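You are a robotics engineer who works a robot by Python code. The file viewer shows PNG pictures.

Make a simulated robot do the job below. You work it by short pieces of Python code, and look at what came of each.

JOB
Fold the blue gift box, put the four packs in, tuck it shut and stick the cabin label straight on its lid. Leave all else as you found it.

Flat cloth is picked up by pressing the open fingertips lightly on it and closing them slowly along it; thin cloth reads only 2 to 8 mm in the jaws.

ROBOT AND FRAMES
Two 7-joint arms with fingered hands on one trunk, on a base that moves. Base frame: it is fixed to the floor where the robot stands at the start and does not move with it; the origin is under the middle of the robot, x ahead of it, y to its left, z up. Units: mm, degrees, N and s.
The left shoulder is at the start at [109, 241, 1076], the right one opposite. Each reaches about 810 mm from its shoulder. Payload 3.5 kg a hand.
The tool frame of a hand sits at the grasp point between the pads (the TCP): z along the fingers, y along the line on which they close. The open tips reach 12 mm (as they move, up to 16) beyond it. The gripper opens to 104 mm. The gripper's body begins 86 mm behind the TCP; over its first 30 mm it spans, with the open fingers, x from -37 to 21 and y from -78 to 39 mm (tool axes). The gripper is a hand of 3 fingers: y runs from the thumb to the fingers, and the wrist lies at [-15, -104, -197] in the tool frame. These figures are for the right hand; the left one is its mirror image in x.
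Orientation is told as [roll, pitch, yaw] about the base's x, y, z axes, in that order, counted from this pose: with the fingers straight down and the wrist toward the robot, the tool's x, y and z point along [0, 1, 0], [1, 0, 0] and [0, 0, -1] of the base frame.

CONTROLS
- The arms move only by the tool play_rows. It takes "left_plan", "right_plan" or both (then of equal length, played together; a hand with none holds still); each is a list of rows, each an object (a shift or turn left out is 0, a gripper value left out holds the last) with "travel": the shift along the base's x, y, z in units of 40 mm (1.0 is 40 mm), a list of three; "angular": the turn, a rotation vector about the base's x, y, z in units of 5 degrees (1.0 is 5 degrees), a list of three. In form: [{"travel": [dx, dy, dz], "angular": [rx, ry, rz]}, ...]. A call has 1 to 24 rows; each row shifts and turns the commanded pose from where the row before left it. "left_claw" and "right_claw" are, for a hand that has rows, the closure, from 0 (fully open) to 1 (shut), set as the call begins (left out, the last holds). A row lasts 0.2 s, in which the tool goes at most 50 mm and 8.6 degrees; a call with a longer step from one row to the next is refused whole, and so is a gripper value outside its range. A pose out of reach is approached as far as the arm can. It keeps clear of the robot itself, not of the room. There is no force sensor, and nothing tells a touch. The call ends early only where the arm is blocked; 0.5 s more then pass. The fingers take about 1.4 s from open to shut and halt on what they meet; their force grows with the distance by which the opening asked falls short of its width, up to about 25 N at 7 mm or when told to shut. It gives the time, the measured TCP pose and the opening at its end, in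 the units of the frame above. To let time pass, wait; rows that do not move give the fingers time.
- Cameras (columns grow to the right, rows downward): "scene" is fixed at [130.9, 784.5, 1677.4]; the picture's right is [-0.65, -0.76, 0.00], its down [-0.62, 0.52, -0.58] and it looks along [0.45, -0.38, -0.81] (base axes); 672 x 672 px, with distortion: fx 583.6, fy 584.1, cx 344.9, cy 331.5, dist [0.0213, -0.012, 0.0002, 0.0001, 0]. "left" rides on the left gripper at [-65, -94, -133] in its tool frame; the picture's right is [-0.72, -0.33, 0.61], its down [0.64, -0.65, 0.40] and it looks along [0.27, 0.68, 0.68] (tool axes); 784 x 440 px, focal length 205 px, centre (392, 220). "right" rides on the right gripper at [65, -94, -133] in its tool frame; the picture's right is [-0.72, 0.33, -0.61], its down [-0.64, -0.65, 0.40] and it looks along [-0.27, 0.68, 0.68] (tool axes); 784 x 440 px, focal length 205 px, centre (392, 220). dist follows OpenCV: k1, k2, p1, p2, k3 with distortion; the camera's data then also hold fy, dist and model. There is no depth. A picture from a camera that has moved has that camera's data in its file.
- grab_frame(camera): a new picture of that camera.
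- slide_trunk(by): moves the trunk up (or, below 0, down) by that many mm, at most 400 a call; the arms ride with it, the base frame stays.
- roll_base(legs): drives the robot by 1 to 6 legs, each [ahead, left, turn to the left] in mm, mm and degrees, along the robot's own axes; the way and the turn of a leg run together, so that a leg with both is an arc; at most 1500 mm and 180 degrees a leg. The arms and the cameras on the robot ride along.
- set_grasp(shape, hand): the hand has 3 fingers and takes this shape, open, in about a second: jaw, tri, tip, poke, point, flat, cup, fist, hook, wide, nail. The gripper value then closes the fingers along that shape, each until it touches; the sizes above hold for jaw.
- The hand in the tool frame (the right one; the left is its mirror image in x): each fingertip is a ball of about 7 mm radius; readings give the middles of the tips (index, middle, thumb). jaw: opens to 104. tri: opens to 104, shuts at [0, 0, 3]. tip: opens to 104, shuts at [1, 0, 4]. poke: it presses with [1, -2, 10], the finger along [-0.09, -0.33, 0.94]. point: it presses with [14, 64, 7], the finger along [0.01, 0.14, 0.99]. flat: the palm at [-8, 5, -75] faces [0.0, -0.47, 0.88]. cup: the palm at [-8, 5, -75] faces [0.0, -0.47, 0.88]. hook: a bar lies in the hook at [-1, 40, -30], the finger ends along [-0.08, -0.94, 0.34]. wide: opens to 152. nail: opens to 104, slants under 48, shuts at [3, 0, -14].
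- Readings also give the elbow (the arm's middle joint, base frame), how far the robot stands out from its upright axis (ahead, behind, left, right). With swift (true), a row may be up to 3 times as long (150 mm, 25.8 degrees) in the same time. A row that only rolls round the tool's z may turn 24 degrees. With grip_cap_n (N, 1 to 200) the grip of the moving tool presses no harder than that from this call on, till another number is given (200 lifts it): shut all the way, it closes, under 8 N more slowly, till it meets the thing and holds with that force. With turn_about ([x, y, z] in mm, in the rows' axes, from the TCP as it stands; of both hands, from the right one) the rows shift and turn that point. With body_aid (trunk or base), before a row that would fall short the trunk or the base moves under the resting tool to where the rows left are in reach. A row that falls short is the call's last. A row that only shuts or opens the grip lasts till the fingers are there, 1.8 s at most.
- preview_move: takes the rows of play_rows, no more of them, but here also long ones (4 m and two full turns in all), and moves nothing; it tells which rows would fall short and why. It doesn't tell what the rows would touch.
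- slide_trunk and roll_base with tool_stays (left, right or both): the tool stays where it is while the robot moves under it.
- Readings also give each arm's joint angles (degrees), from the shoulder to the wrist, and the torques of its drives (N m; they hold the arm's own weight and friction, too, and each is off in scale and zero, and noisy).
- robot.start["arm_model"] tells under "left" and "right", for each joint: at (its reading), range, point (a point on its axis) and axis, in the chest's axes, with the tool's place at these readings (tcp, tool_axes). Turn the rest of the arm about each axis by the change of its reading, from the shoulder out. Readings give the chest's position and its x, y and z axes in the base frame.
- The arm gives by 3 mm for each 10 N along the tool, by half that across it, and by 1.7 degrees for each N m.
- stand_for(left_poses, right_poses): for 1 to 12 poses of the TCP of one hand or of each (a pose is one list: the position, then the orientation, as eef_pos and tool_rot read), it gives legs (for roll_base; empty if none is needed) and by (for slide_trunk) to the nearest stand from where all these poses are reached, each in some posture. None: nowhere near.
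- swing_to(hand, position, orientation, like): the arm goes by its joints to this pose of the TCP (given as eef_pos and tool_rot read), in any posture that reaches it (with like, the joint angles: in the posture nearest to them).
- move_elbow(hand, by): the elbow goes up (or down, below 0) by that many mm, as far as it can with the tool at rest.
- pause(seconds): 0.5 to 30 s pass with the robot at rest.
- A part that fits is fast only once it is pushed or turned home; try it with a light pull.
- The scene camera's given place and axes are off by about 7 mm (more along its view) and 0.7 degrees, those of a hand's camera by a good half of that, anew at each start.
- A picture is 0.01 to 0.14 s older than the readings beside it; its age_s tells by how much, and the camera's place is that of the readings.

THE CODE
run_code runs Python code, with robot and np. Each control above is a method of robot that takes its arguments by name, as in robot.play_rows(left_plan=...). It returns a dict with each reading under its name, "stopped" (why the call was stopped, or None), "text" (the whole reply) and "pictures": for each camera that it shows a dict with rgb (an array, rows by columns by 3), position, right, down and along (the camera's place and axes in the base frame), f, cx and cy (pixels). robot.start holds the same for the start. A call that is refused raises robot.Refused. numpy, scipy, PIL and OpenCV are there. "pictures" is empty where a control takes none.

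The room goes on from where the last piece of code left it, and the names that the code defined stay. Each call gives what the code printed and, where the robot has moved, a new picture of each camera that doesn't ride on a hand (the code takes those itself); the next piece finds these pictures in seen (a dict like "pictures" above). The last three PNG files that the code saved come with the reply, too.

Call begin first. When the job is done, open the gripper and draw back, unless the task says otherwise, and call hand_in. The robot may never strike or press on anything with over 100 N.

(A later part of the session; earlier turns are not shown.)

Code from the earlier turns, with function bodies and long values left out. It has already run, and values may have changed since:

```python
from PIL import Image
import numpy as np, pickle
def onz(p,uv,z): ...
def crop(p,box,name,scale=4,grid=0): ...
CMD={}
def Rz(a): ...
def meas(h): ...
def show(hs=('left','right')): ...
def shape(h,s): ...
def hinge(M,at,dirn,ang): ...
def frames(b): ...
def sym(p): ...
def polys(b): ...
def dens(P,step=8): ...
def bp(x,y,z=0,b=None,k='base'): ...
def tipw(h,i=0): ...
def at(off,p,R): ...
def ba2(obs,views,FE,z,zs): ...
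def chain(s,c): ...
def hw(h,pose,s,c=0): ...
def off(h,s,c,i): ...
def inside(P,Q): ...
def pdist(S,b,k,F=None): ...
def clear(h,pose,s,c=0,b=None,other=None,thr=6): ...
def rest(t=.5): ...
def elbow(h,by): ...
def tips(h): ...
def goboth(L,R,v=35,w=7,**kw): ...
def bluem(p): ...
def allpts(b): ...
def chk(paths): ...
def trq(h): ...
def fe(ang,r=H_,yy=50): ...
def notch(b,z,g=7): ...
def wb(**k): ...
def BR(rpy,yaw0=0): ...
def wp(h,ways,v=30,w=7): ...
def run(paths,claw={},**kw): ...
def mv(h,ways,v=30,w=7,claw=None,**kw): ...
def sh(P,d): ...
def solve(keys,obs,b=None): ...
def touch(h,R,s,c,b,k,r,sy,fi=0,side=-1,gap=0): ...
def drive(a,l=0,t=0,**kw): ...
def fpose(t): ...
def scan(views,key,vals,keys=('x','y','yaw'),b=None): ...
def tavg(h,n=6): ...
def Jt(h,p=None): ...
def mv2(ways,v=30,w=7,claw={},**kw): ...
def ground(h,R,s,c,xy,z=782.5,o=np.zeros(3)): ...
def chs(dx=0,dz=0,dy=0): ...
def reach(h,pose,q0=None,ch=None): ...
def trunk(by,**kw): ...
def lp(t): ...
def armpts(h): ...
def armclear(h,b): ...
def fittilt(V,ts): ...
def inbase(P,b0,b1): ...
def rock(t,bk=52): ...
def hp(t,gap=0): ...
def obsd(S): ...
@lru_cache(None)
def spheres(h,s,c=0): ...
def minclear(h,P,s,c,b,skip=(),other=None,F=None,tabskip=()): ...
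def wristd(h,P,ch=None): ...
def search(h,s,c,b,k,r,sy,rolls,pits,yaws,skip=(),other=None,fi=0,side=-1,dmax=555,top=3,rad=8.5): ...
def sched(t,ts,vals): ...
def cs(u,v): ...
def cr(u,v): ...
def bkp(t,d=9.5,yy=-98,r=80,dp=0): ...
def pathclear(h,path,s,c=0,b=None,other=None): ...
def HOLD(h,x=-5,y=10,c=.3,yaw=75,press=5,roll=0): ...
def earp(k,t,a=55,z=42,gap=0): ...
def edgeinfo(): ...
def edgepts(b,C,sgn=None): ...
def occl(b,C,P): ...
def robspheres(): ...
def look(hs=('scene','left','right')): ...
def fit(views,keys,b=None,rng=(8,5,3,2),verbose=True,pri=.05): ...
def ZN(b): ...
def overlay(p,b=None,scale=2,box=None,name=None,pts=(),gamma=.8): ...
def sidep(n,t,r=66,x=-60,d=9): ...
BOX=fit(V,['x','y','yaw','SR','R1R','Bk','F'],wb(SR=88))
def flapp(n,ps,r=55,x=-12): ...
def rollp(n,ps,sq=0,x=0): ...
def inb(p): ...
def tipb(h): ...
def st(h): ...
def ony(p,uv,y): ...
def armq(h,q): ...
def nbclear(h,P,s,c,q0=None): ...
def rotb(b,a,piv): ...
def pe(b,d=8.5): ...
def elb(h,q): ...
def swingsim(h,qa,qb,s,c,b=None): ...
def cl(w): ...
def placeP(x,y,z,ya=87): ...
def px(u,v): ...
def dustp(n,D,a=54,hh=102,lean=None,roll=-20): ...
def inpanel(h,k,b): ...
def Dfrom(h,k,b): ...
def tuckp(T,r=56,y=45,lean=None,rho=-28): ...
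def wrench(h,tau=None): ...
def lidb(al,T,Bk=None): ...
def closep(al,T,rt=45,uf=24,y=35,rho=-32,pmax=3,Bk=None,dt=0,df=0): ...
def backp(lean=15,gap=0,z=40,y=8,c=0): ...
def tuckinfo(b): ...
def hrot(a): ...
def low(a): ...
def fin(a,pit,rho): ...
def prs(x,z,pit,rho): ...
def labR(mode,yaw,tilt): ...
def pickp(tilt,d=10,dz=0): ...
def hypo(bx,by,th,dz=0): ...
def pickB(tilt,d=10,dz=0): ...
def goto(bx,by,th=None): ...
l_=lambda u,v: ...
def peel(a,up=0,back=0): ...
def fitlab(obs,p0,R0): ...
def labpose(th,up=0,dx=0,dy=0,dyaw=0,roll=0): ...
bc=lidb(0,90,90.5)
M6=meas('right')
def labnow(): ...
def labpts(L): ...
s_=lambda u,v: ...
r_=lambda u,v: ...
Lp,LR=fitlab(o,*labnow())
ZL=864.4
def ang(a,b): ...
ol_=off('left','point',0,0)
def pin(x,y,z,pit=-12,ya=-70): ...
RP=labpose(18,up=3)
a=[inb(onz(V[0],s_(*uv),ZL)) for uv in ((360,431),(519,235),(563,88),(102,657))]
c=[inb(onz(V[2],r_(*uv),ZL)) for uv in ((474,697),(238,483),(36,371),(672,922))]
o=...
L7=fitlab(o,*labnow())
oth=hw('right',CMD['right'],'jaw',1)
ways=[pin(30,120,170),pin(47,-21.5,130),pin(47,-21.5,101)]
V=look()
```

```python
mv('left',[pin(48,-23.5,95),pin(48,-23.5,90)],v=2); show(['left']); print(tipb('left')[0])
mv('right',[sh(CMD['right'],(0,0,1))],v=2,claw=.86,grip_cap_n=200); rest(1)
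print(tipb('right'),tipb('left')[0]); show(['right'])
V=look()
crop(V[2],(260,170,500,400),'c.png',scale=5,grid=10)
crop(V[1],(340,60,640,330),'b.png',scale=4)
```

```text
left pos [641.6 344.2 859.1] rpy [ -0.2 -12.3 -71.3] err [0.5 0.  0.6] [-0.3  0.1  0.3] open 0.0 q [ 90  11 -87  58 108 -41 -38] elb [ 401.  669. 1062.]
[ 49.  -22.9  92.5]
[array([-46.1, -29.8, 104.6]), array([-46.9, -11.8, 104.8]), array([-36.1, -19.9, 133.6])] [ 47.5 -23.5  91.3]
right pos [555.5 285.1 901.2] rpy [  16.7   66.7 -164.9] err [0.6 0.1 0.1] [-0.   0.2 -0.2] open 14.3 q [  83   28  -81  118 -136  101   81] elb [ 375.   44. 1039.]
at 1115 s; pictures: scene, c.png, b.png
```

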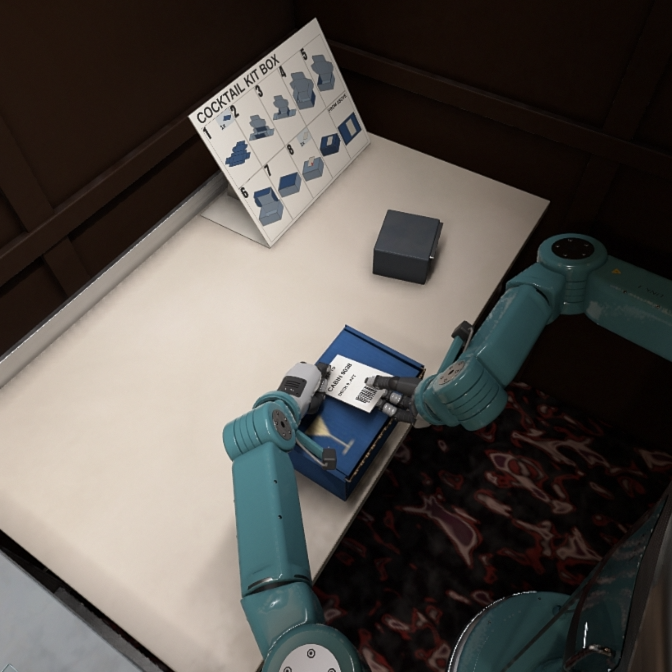

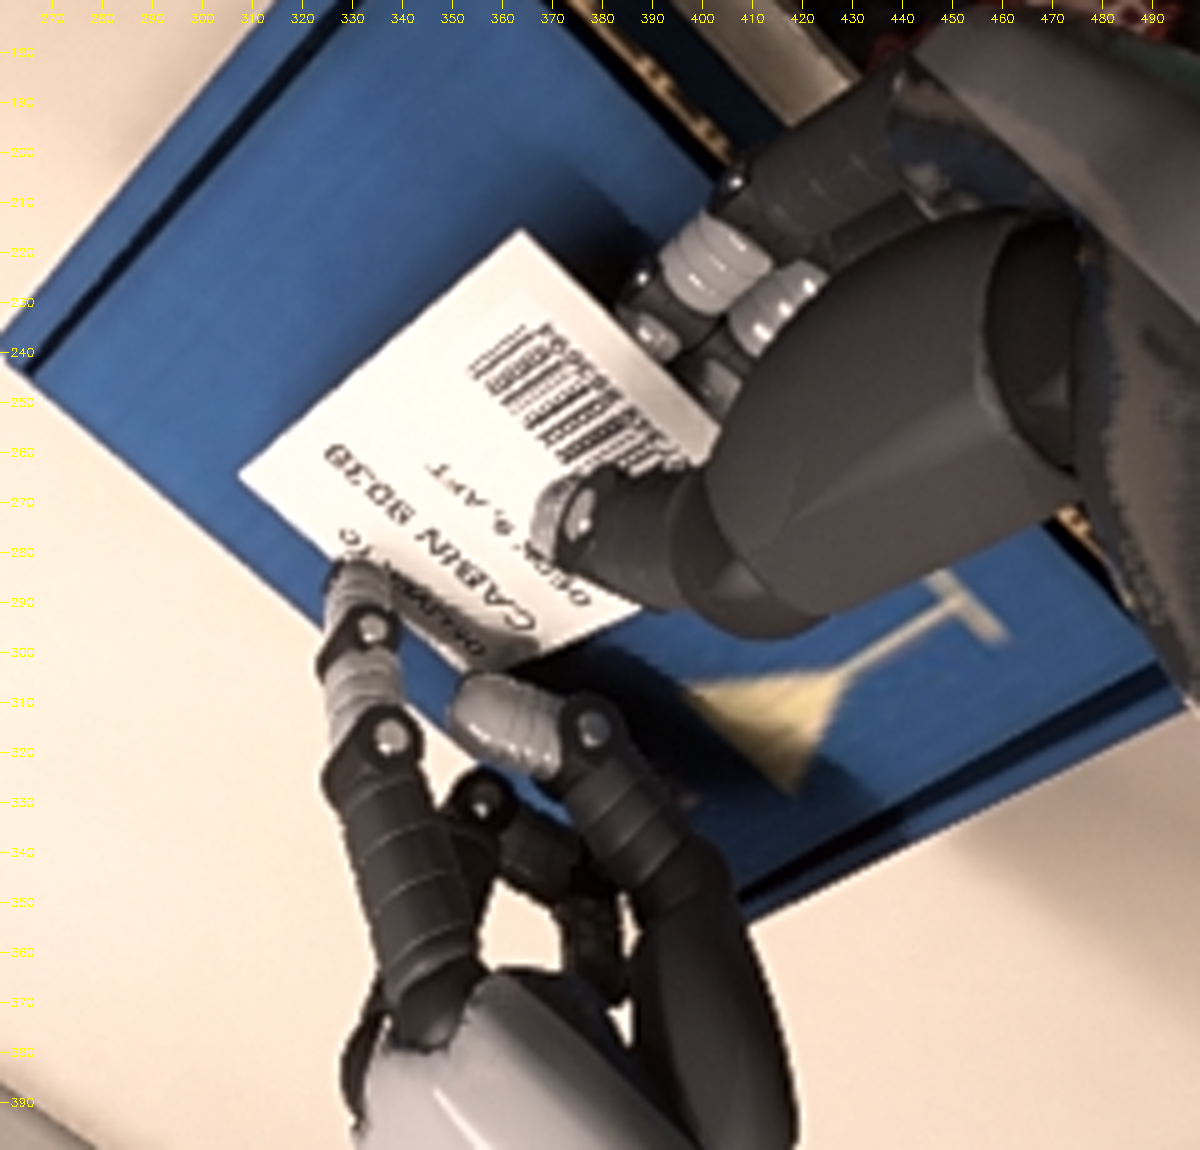

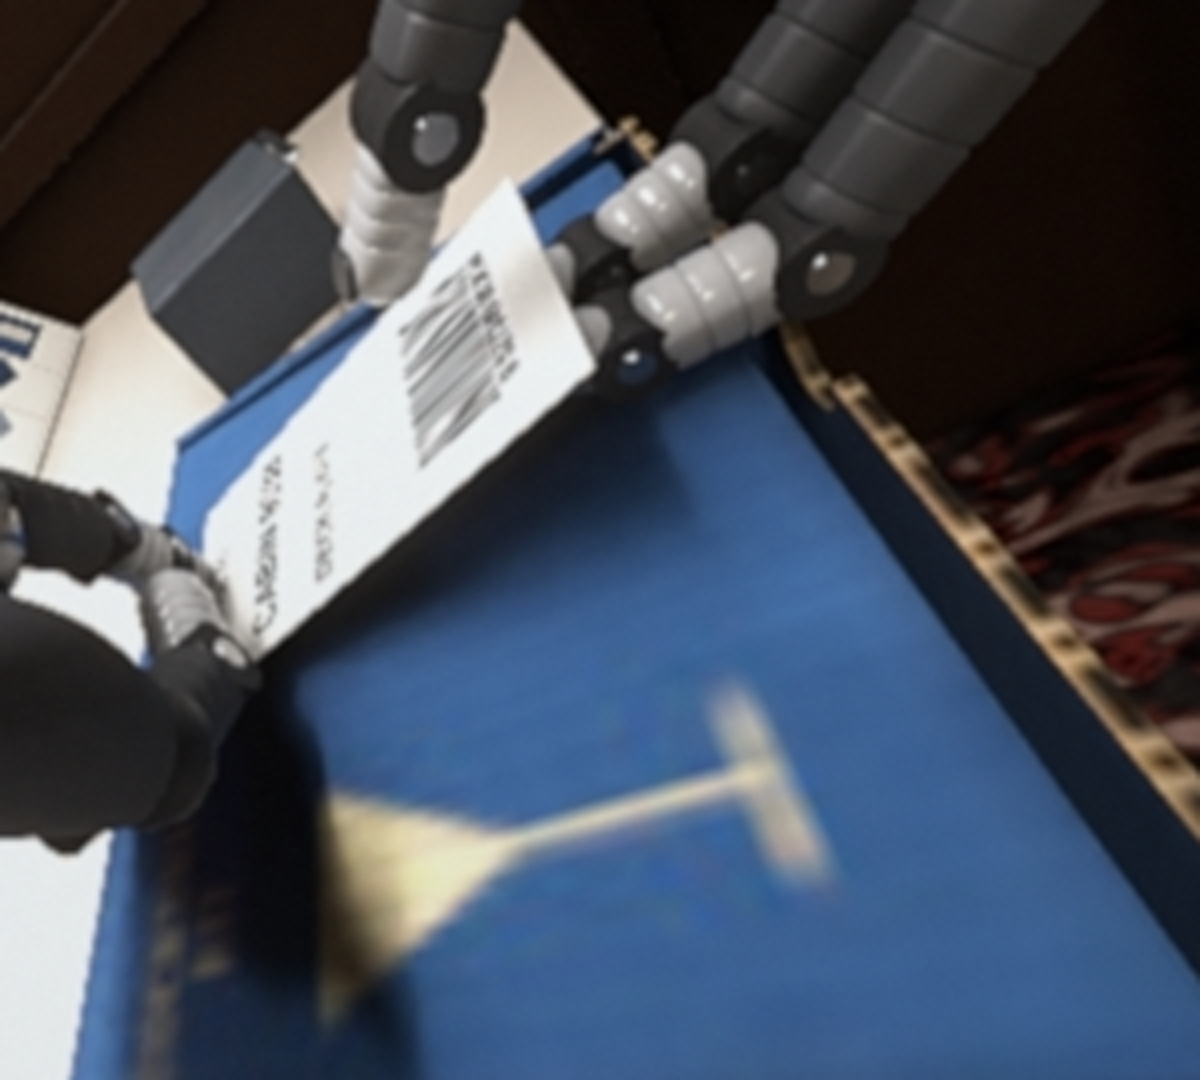

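```python
mv('left',[pin(48,-23.5,88.3)],v=2); show(['left'])
P=CMD['right']; bx=Rz(BOX['yaw'])[:,0]
mv('right',[sh(P,-bx*14),sh(P,-bx*30+[0,0,1])],v=2.5)
rest(.5); print(tipb('left')[0]); show(['left'])
mv('right',[sh(P,-bx*45+[0,-20,30])],v=10)
V=look()
crop(V[2],(260,170,500,400),'c.png',scale=5,grid=10)
crop(V[1],(340,60,640,330),'b.png',scale=4)
crop(V[0],(250,315,440,505),'a.png',scale=6,grid=10)
```

```text
left pos [641.1 345.5 857.5] rpy [ -0.3 -12.4 -71.3] err [0.  1.3 0.7] [-0.5  0.2  0.3] open 0.0 q [ 89  11 -87  58 108 -41 -39] elb [ 399.  669. 1059.]
[ 46.7 -21.8  90.2]
left pos [640.8 344.5 857.7] rpy [ -0.1 -12.2 -71.3] err [-0.2  0.3  0.9] [-0.2  0.   0.3] open 95.8 q [ 91  11 -90  58 111 -40 -39] elb [ 403.  670. 1066.]
at 1121 s; pictures: scene, c.png, b.png, a.png
```

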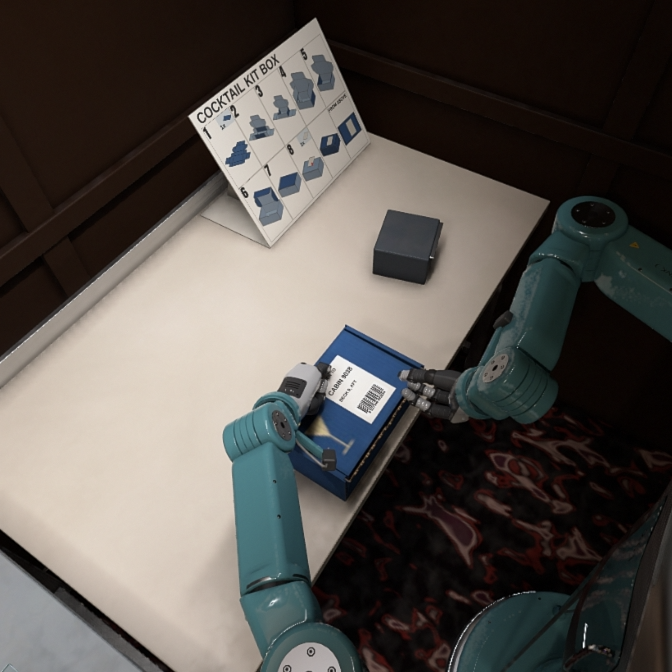

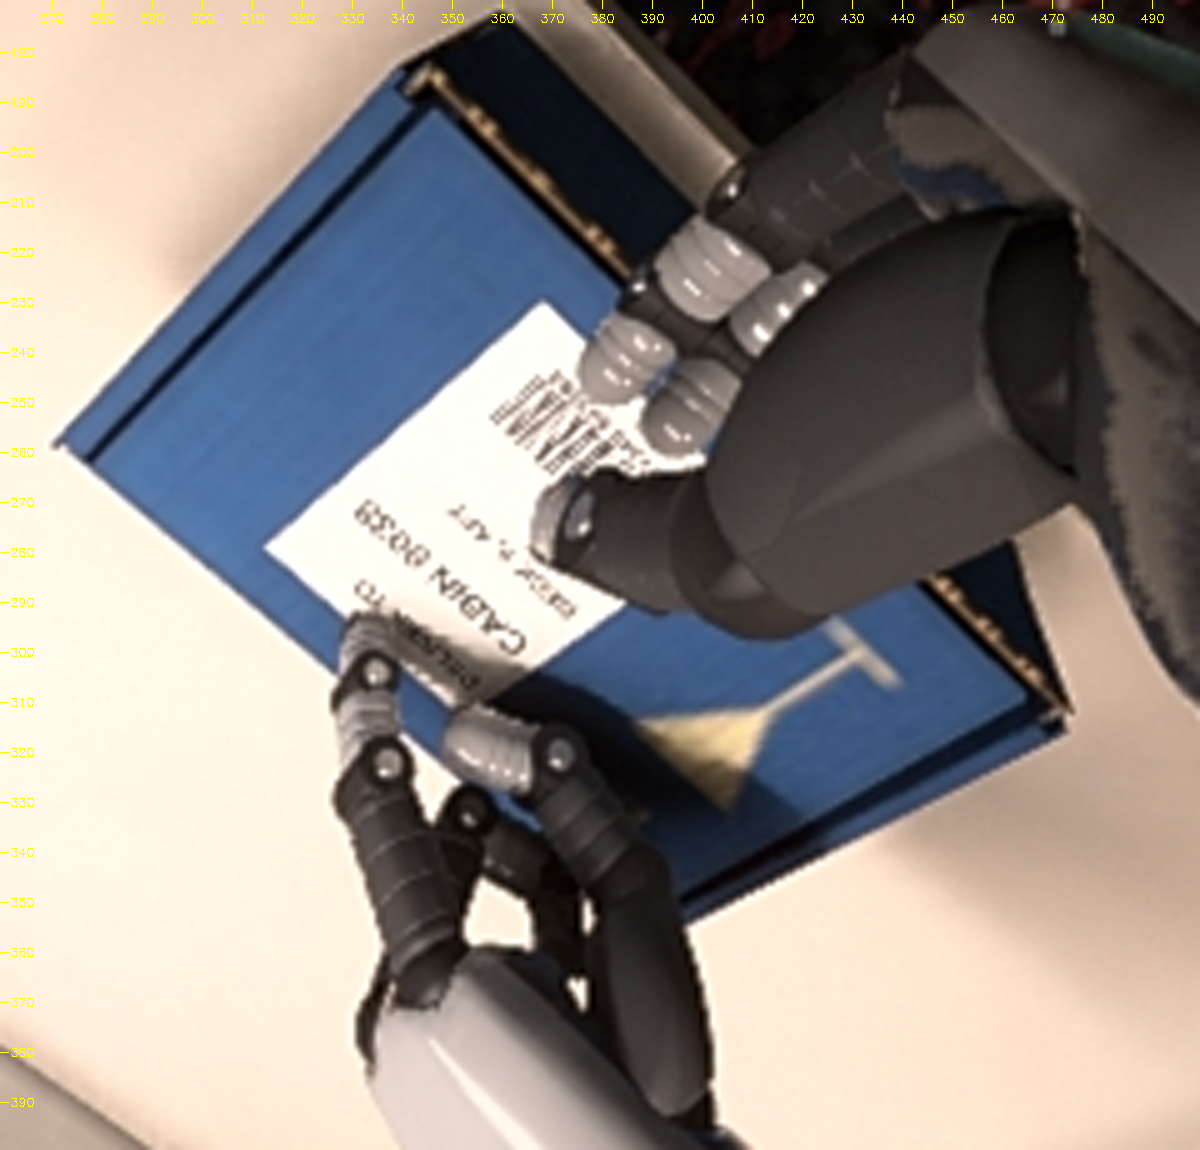

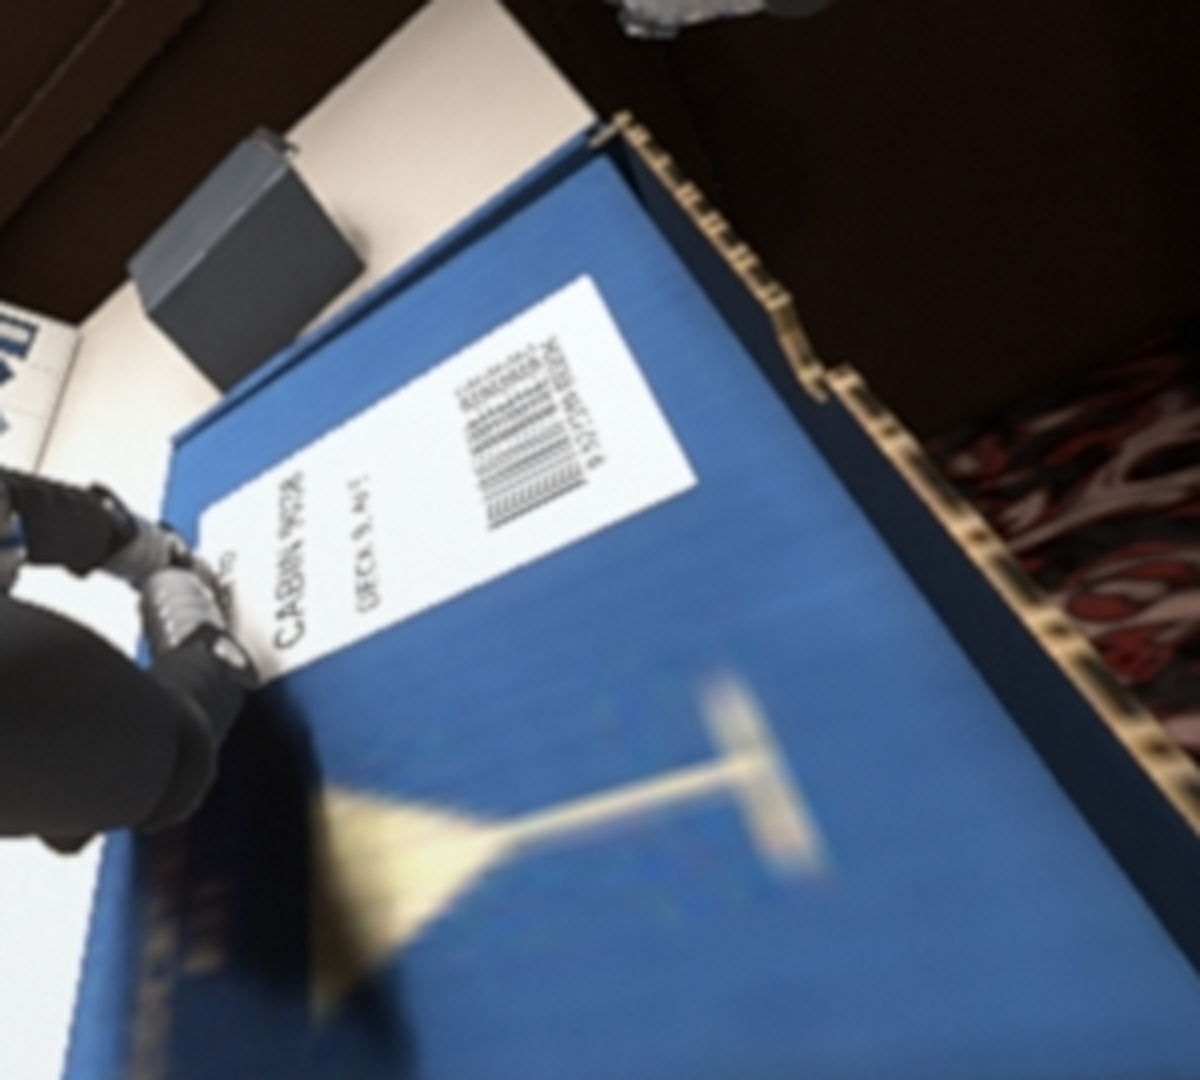

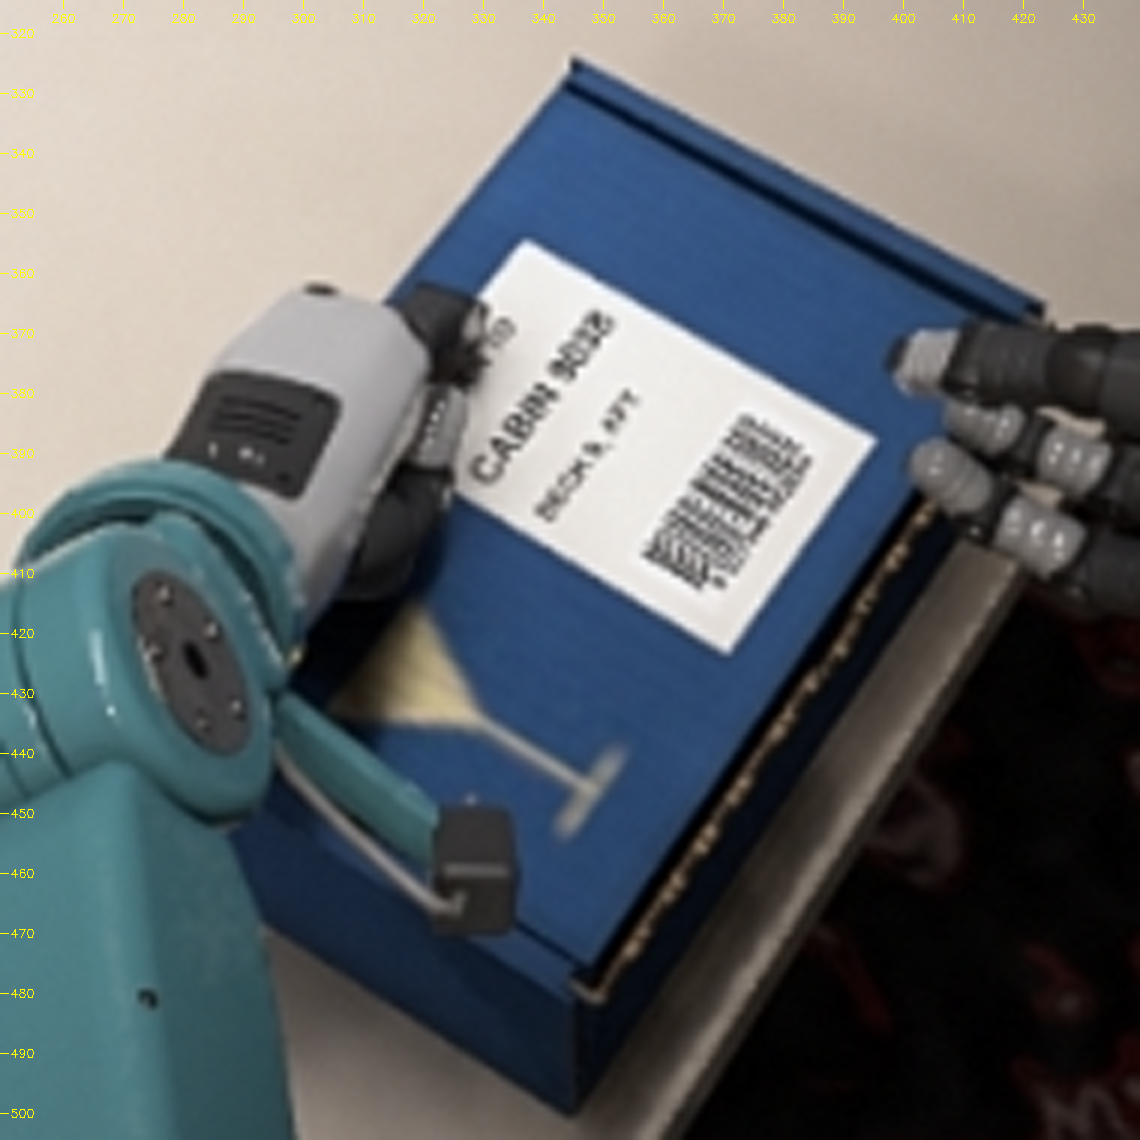

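```python
print(BOX)
show()
V=look()
crop(V[0],(250,315,420,485),'a.png',6)
```

```text
{'x': 600.4, 'y': 305.2, 'z': 780.4, 'yaw': -1.65, 'pitch': 0, 'roll': 0, 'F': 84.5, 'Bk': 90.5, 'Ld': 89.5, 'Tk': 90, 'FL': 90, 'FR': 88.84348697706541, 'BL': 90, 'BR': 90.57510128565785, 'DL': 94, 'DR': 99.5, 'SL': 90, 'SR': 90, 'R1L': 90, 'R2L': 90, 'R1R': 90, 'R2R': 90}
left pos [640.6 344.7 857.7] rpy [ -0.3 -12.2 -71.4] err [-0.4  0.6  0.9] [-0.3  0.2  0.2] open 95.8 q [ 91  11 -89  58 111 -40 -39] elb [ 400.  670. 1066.]
right pos [509.7 266.4 930.7] rpy [  16.7   66.7 -164.9] err [-0.3  0.1 -0.4] [-0.   0.2 -0.2] open 14.2 q [  94   33  -88  130 -126  102   92] elb [ 377.   21. 1090.]
at 1121 s; pictures: a.png
```

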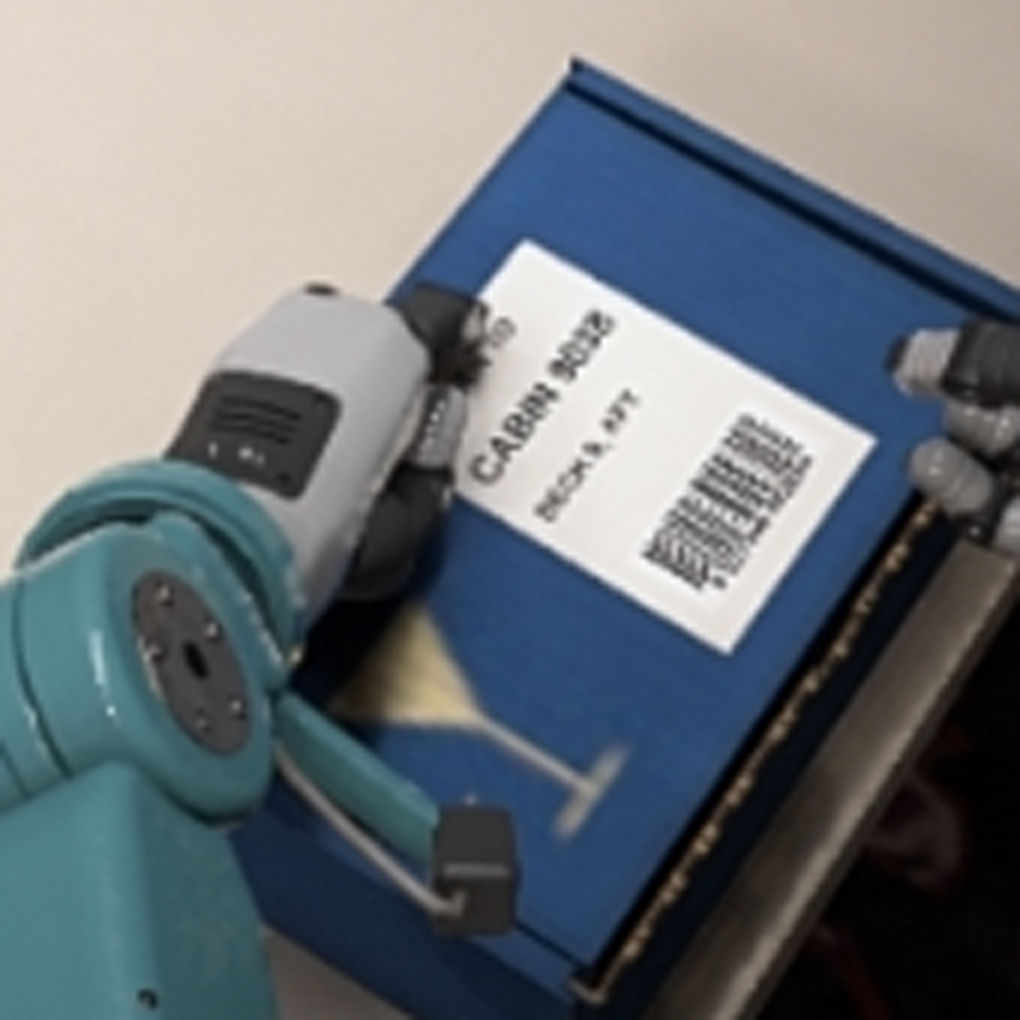

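```python
s_=lambda u,v:(250+(u+.5)/6-.5,315+(v+.5)/6-.5)
P=lambda u,v:onz(V[0],s_(u,v),ZL)
FR,NR,NL=P(526,238),P(878,440),P(729,657)
BRl,FLl=P(563,88),P(588,966)
print([inb(p).round(1) for p in (FR,NR,NL,BRl,FLl)])
print('label long',ang(NR,FR),'short',ang(NR,NL), np.linalg.norm(FR-NR),np.linalg.norm(NR-NL))
print('lid right edge',ang(P(960,312),P(568,88)),'lid front edge',ang(P(912,492),P(588,966)),'back',ang(P(563,88),P(390,300)))
Image.fromarray(V[1]['rgb']).save('b.png');Image.fromarray(V[2]['rgb']).save('c.png')
```

```text
[array([ 53. , -58.8,  84. ]), array([-62.2, -56.5,  84. ]), array([-62.4,  20.1,  84. ]), array([  72.7, -107.7,   84. ]), array([-77.2, 109.7,  84. ])]
label long -2.8 short 88.52 115.23026750687683 76.60423791981067
lid right edge -3.63 lid front edge 88.15 back 88.01
at 1121 s; pictures: b.png, c.png
```

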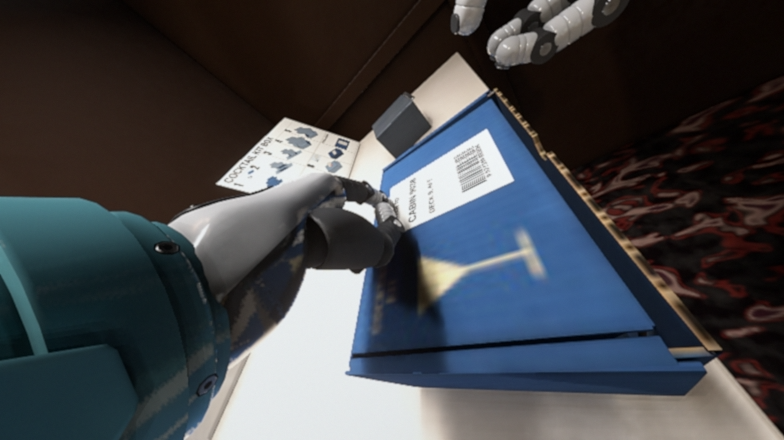

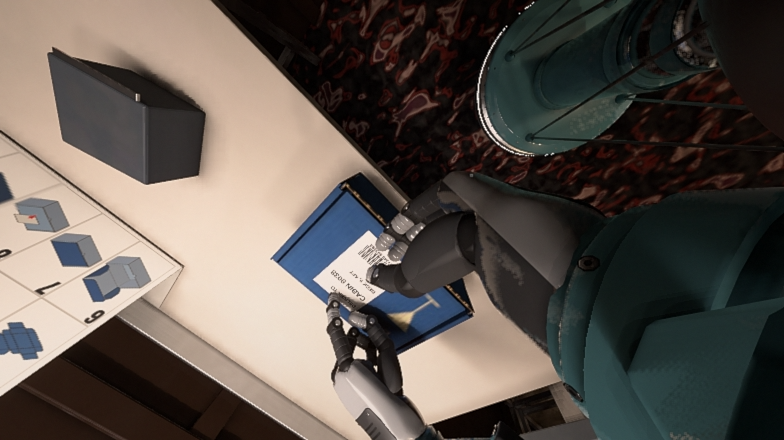

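```python
print([t.round(1) for t in tipb('left')], ol_)
Pr=CMD['right']
mv('right',[sh(Pr,[-15,-30,25]),sh(Pr,[-20,-110,45])],v=20)
show()
```

```text
[array([ 46.3, -21.5,  90.2]), array([ 42.3,  62.3, 131.8]), array([ 31.5,  11.4, 110.7])] [-13.8  63.8   1.4]
left pos [640.6 344.6 857.5] rpy [ -0.3 -12.2 -71.4] err [-0.5  0.5  0.7] [-0.3  0.2  0.2] open 95.8 q [ 90  10 -89  57 111 -40 -40] elb [ 404.  670. 1066.]
right pos [489.6 158.2 975.4] rpy [  16.6   66.7 -164.9] err [-0.3  1.9 -0.7] [ 0.   0.2 -0.1] open 14.2 q [  98   58  -81  142 -118   97   79] elb [ 293.  -84. 1115.]
at 1123 s; pictures: scene
```

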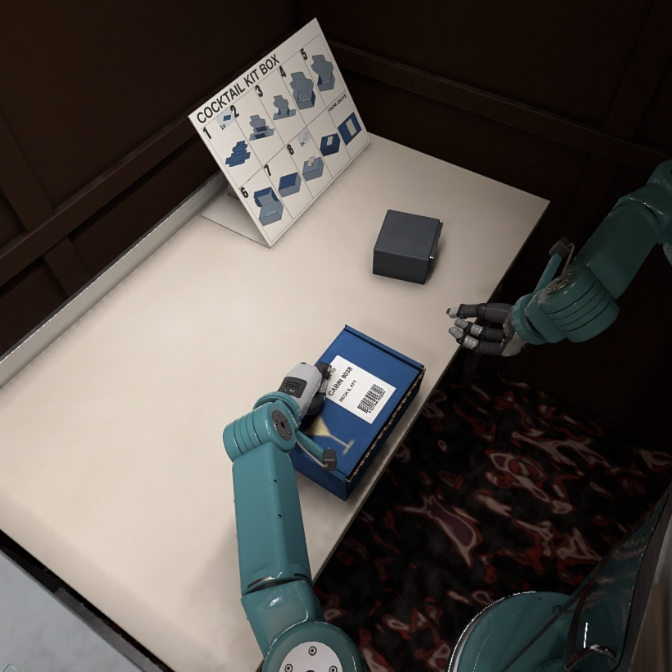

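```python
print(trq('left'))
mv('left',[pin(48,-23.5,86)],v=2); rest(.8); print(tipb('left')[0].round(1),trq('left'))
mv('left',[pin(48,-23.5,94),pin(48,-23.5,112)],v=6); rest(.5); print(tipb('left')[0].round(1),trq('left'))
V=look()
crop(V[0],(250,315,420,485),'a.png',6)
crop(V[0],(280,90,380,200),'b.png',9)
```

```text
[13.3 -1.1  5.2  2. ]
[ 48.8 -21.6  90.9] [11.7 -0.6  4.5  1.9]
[ 47.6 -21.6 113.3] [14.4 -1.2  6.5  1.7]
at 1127 s; pictures: scene, a.png, b.png
```

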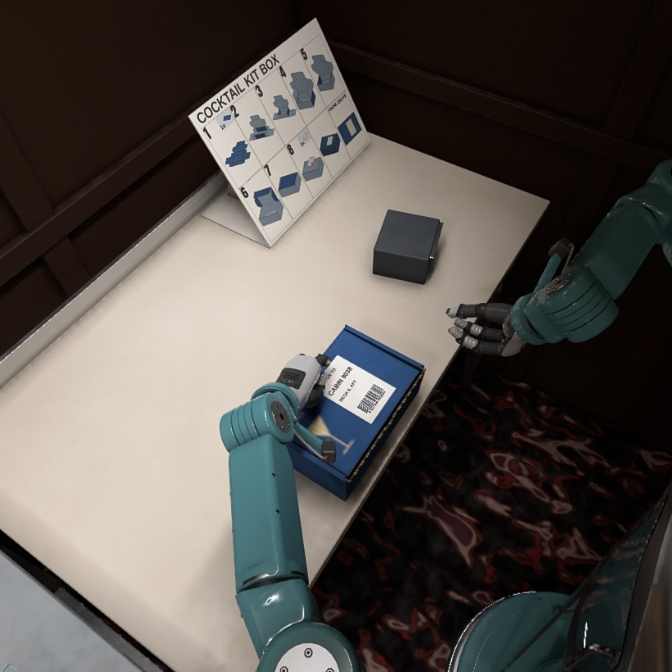

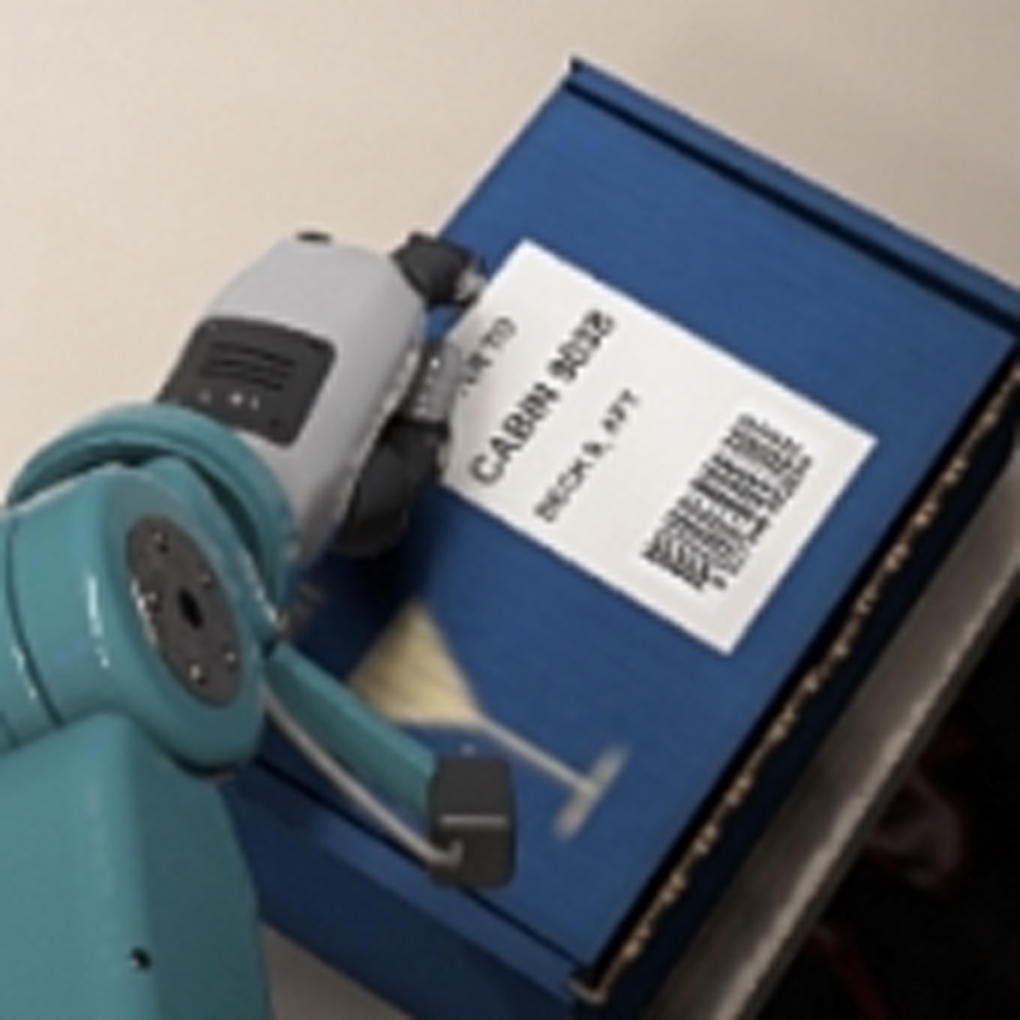

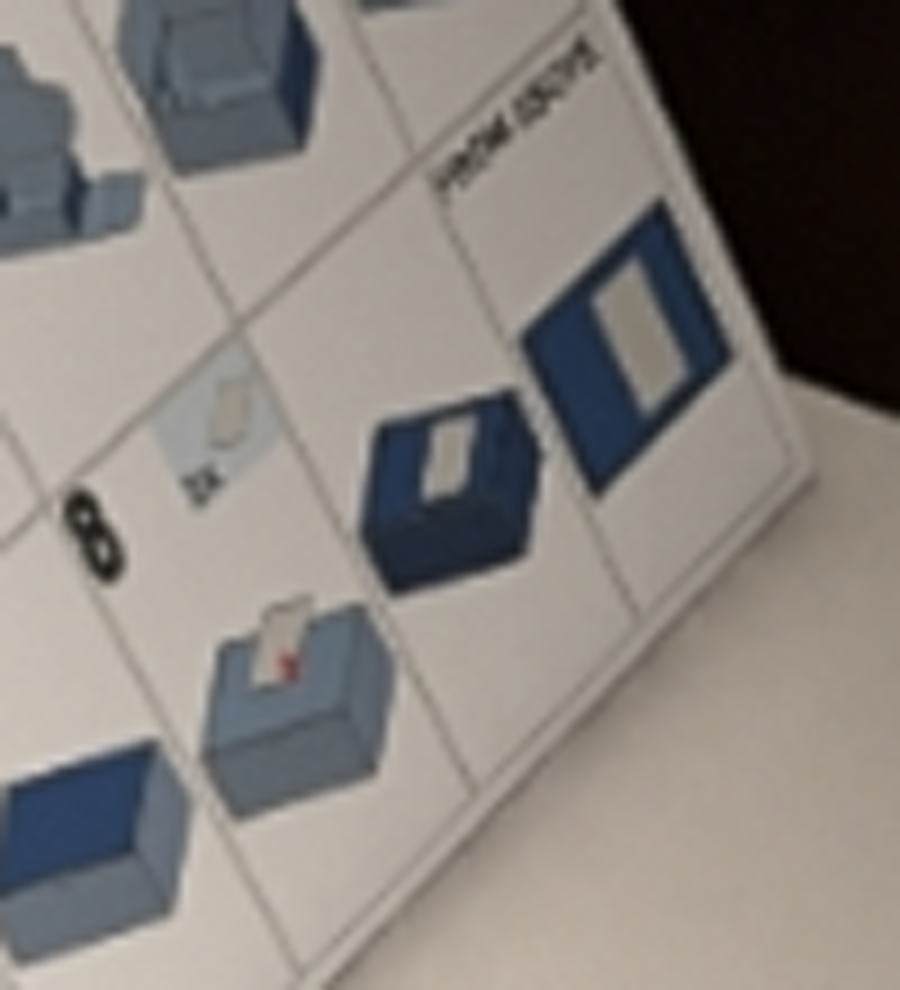

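```python
def press(x,y,z=85.5,t=1.0):
    mv('left',[pin(x,y,104)],v=14)
    t0=trq('left')
    mv('left',[pin(x,y,94)],v=5)
    mv('left',[pin(x,y,z)],v=2.5); rest(t)
    print((x,y),'tip',tipb('left')[0].round(1),'dT',(trq('left')-t0).round(1))
    mv('left',[pin(x,y,95),pin(x,y,104)],v=6)
for x,y in [(-4,-22),(-50,-22),(-50,-47),(-50,6),(42,6),(42,-49)]:
    print(x,y,chk({'left':wp('left',[pin(x,y,104),pin(x,y,85)])}))
press(-4,-22)
V=look()
crop(V[0],(250,315,420,485),'a.png',6)
Image.fromarray(V[1]['rgb']).save('b.png');Image.fromarray(V[2]['rgb']).save('c.png')
```

```text
-4 -22 ok
-50 -22 ok
-50 -47 ok
-50 6 ok
42 6 ok
42 -49 ok
(-4, -22) tip [ -3.  -21.2  88.1] dT [-0.8 -0.4 -1.7 -0.1]
at 1132 s; pictures: scene, a.png, b.png, c.png
```

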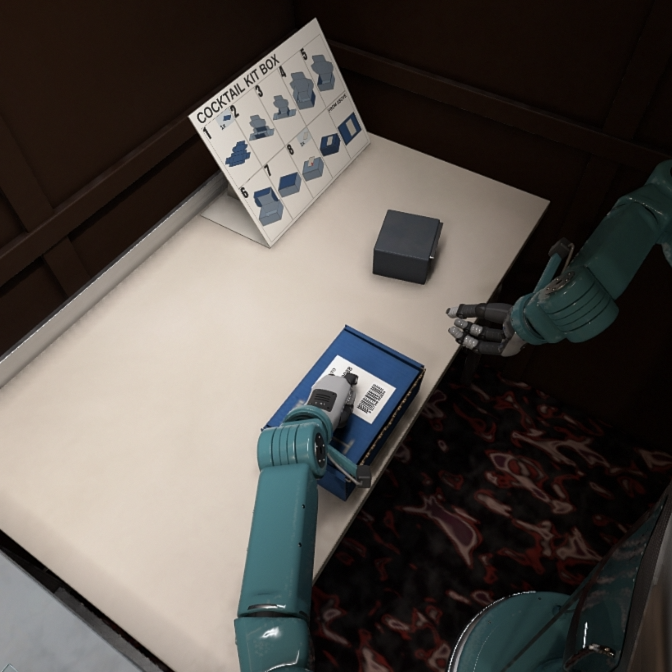

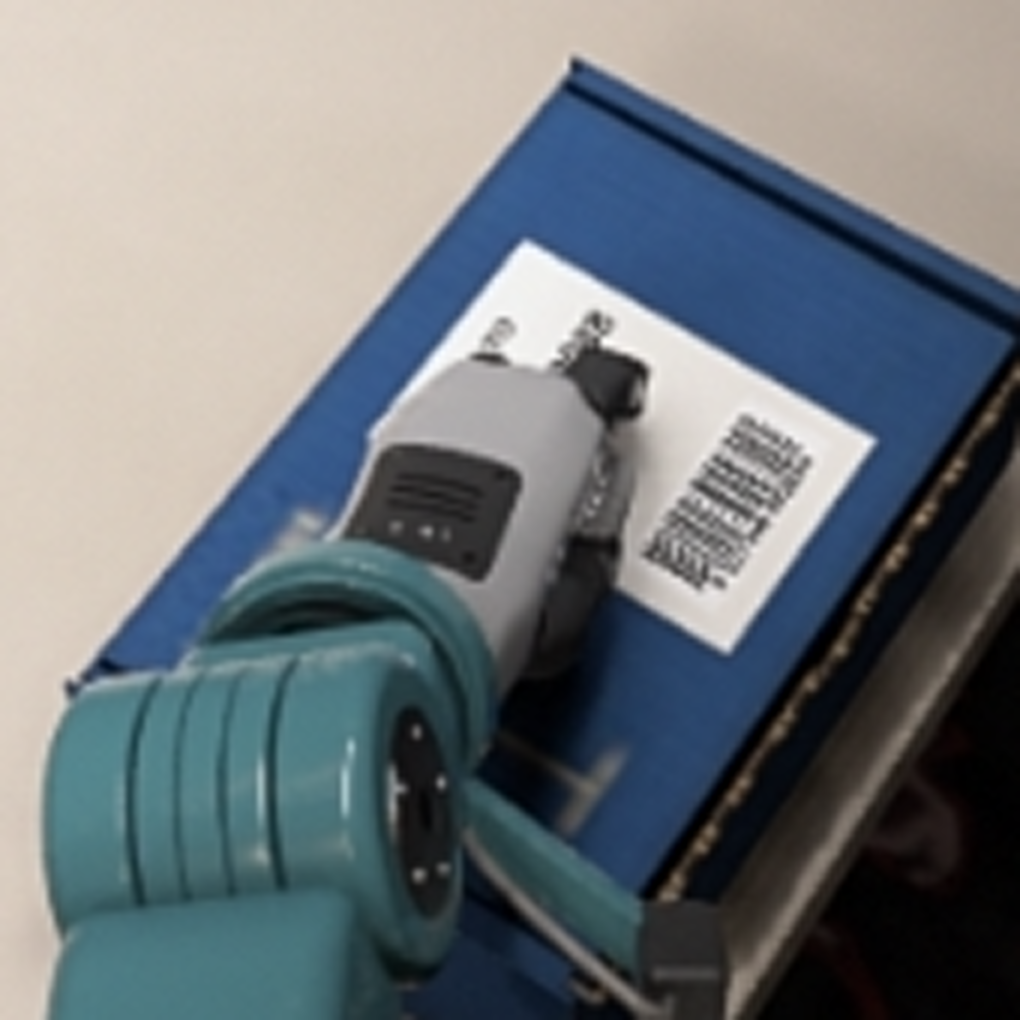

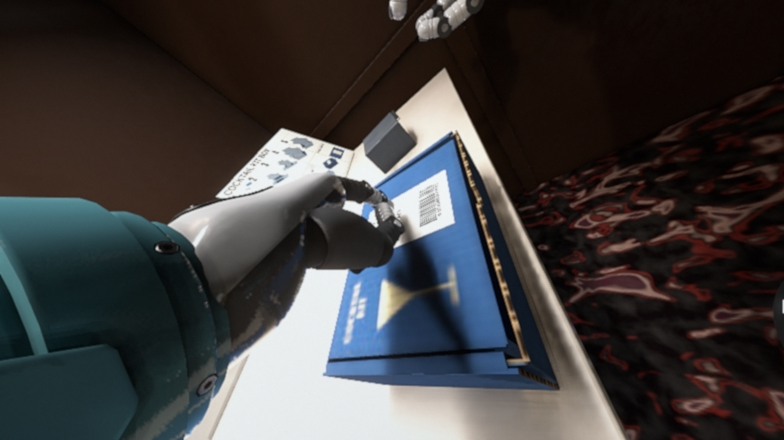

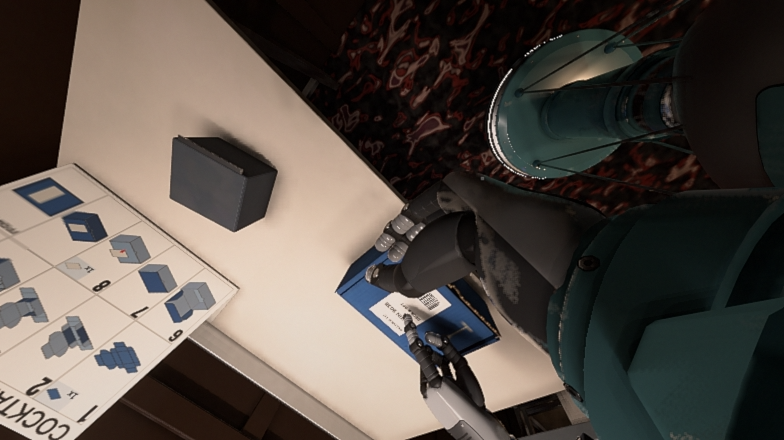

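```python
for x,y,z in [(42,6,85),(42,-49,85),(22,-22,84.5),(-4,-48,84.5),(-4,7,84.5),(-4,-21,83.5)]:
    press(x,y,z,.8)
V=look()
crop(V[0],(250,315,440,505),'a.png',5)
crop(V[1],(300,100,600,400),'b.png',3)
```

```text
(42, 6) tip [41.7  8.1 89.4] dT [-2.3 -0.2 -2.4  0.4]
(42, -49) tip [ 43.  -48.4  90.4] dT [-1.7 -0.5 -1.1 -1.1]
(22, -22) tip [ 22.8 -21.   89.2] dT [-2.6 -0.2 -2.1  0.2]
(-4, -48) tip [ -4.6 -46.   89.4] dT [-2.6  0.3 -1.7 -0.1]
(-4, 7) tip [-4.5  8.5 89.2] dT [-2.2  0.7 -1.6  0.1]
(-4, -21) tip [ -3.6 -20.2  88.1] dT [-2.1 -1.  -2.3 -0.4]
at 1162 s; pictures: scene, a.png, b.png
```

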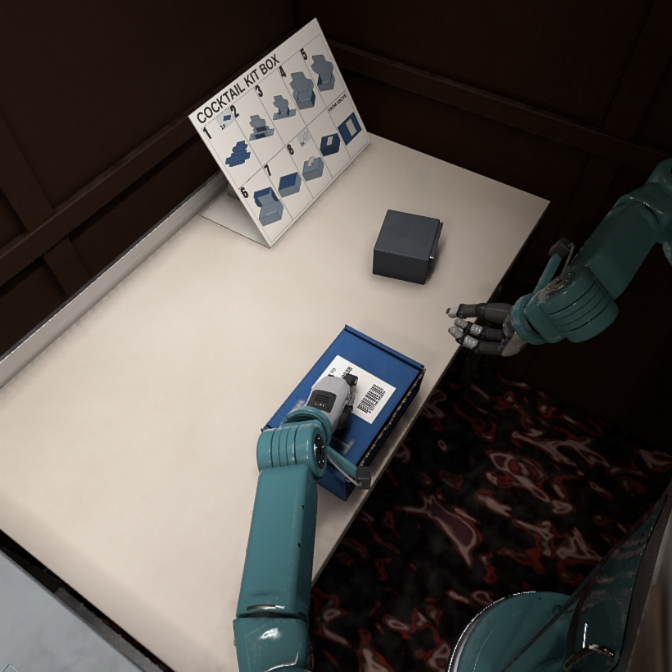

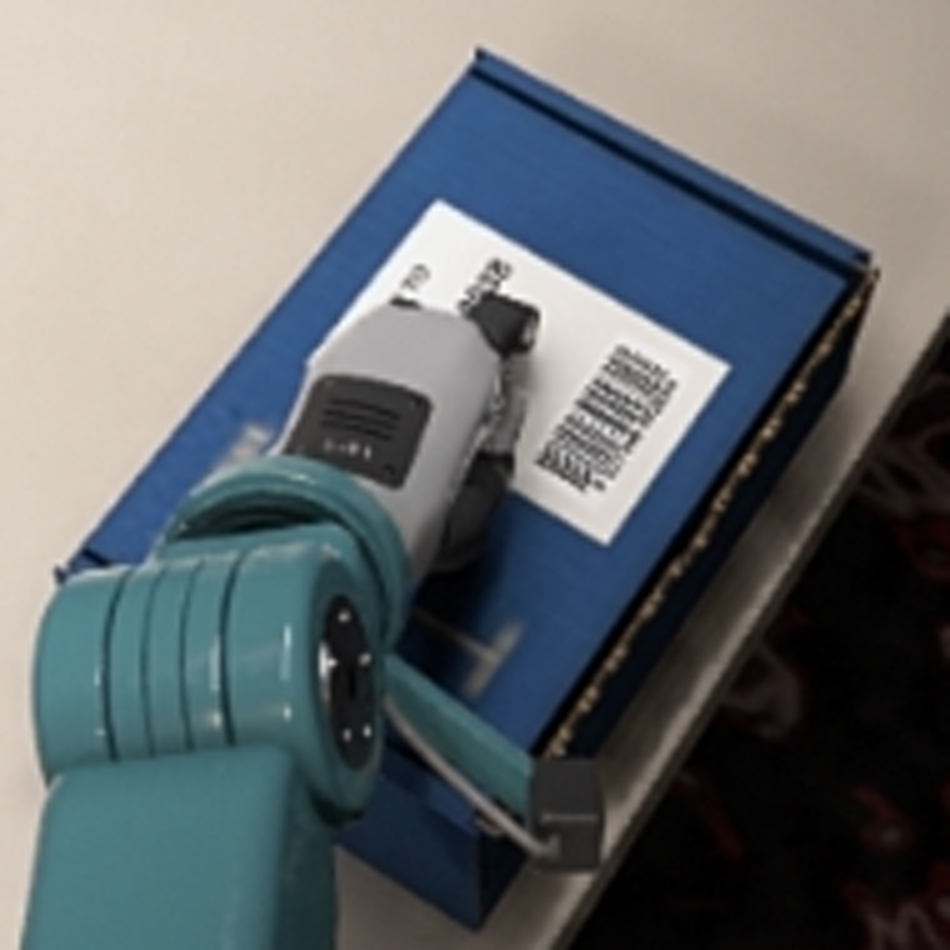

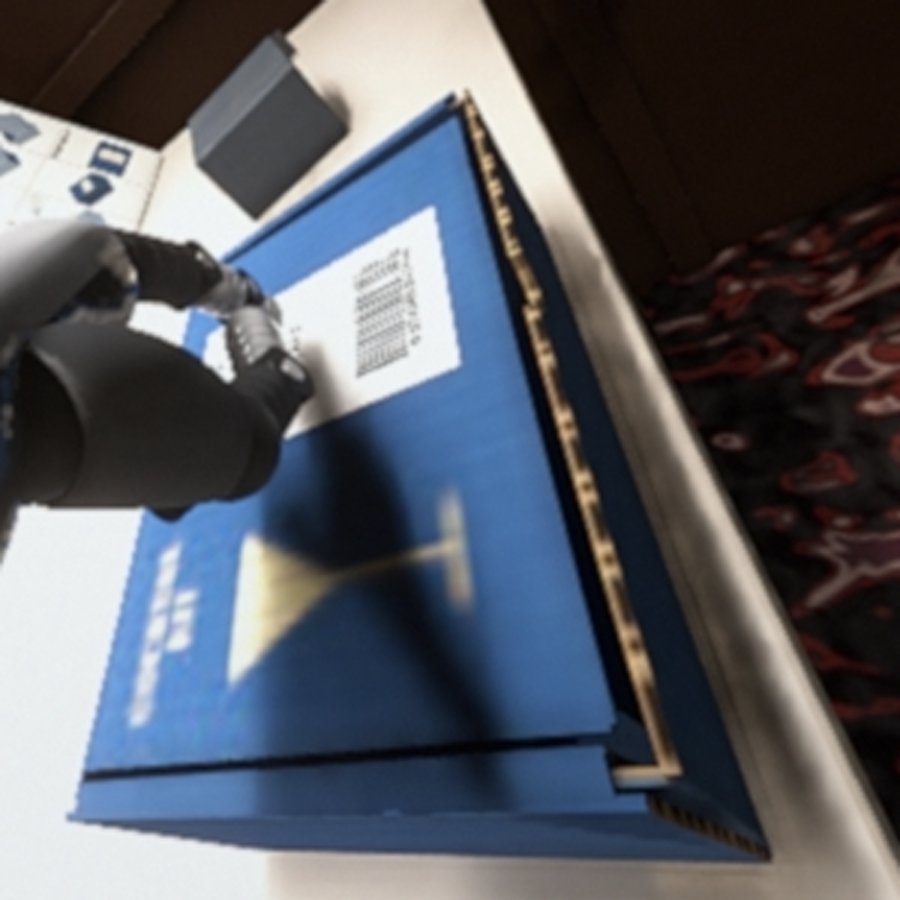

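```python
for x,y,z in [(-28,-21,83.5),(-51,-21,83.5),(-51,-47,83.5),(-51,8,83.5)]:
    press(x,y,z,.8)
V=look()
crop(V[0],(250,315,440,505),'a.png',5)
crop(V[1],(300,100,600,400),'b.png',3)
```

```text
(-28, -21) tip [-28.  -19.5  88. ] dT [-1.2  0.4 -1.9  0.6]
(-51, -21) tip [-52.  -19.5  87.5] dT [-1.5 -0.1 -1.5  0.5]
(-51, -47) tip [-51.6 -47.3  86.5] dT [-0.9 -1.1 -1.3 -0.2]
(-51, 8) tip [-51.2   8.5  87.2] dT [-1.2 -0.2 -1.6  0.4]
at 1183 s; pictures: scene, a.png, b.png
```

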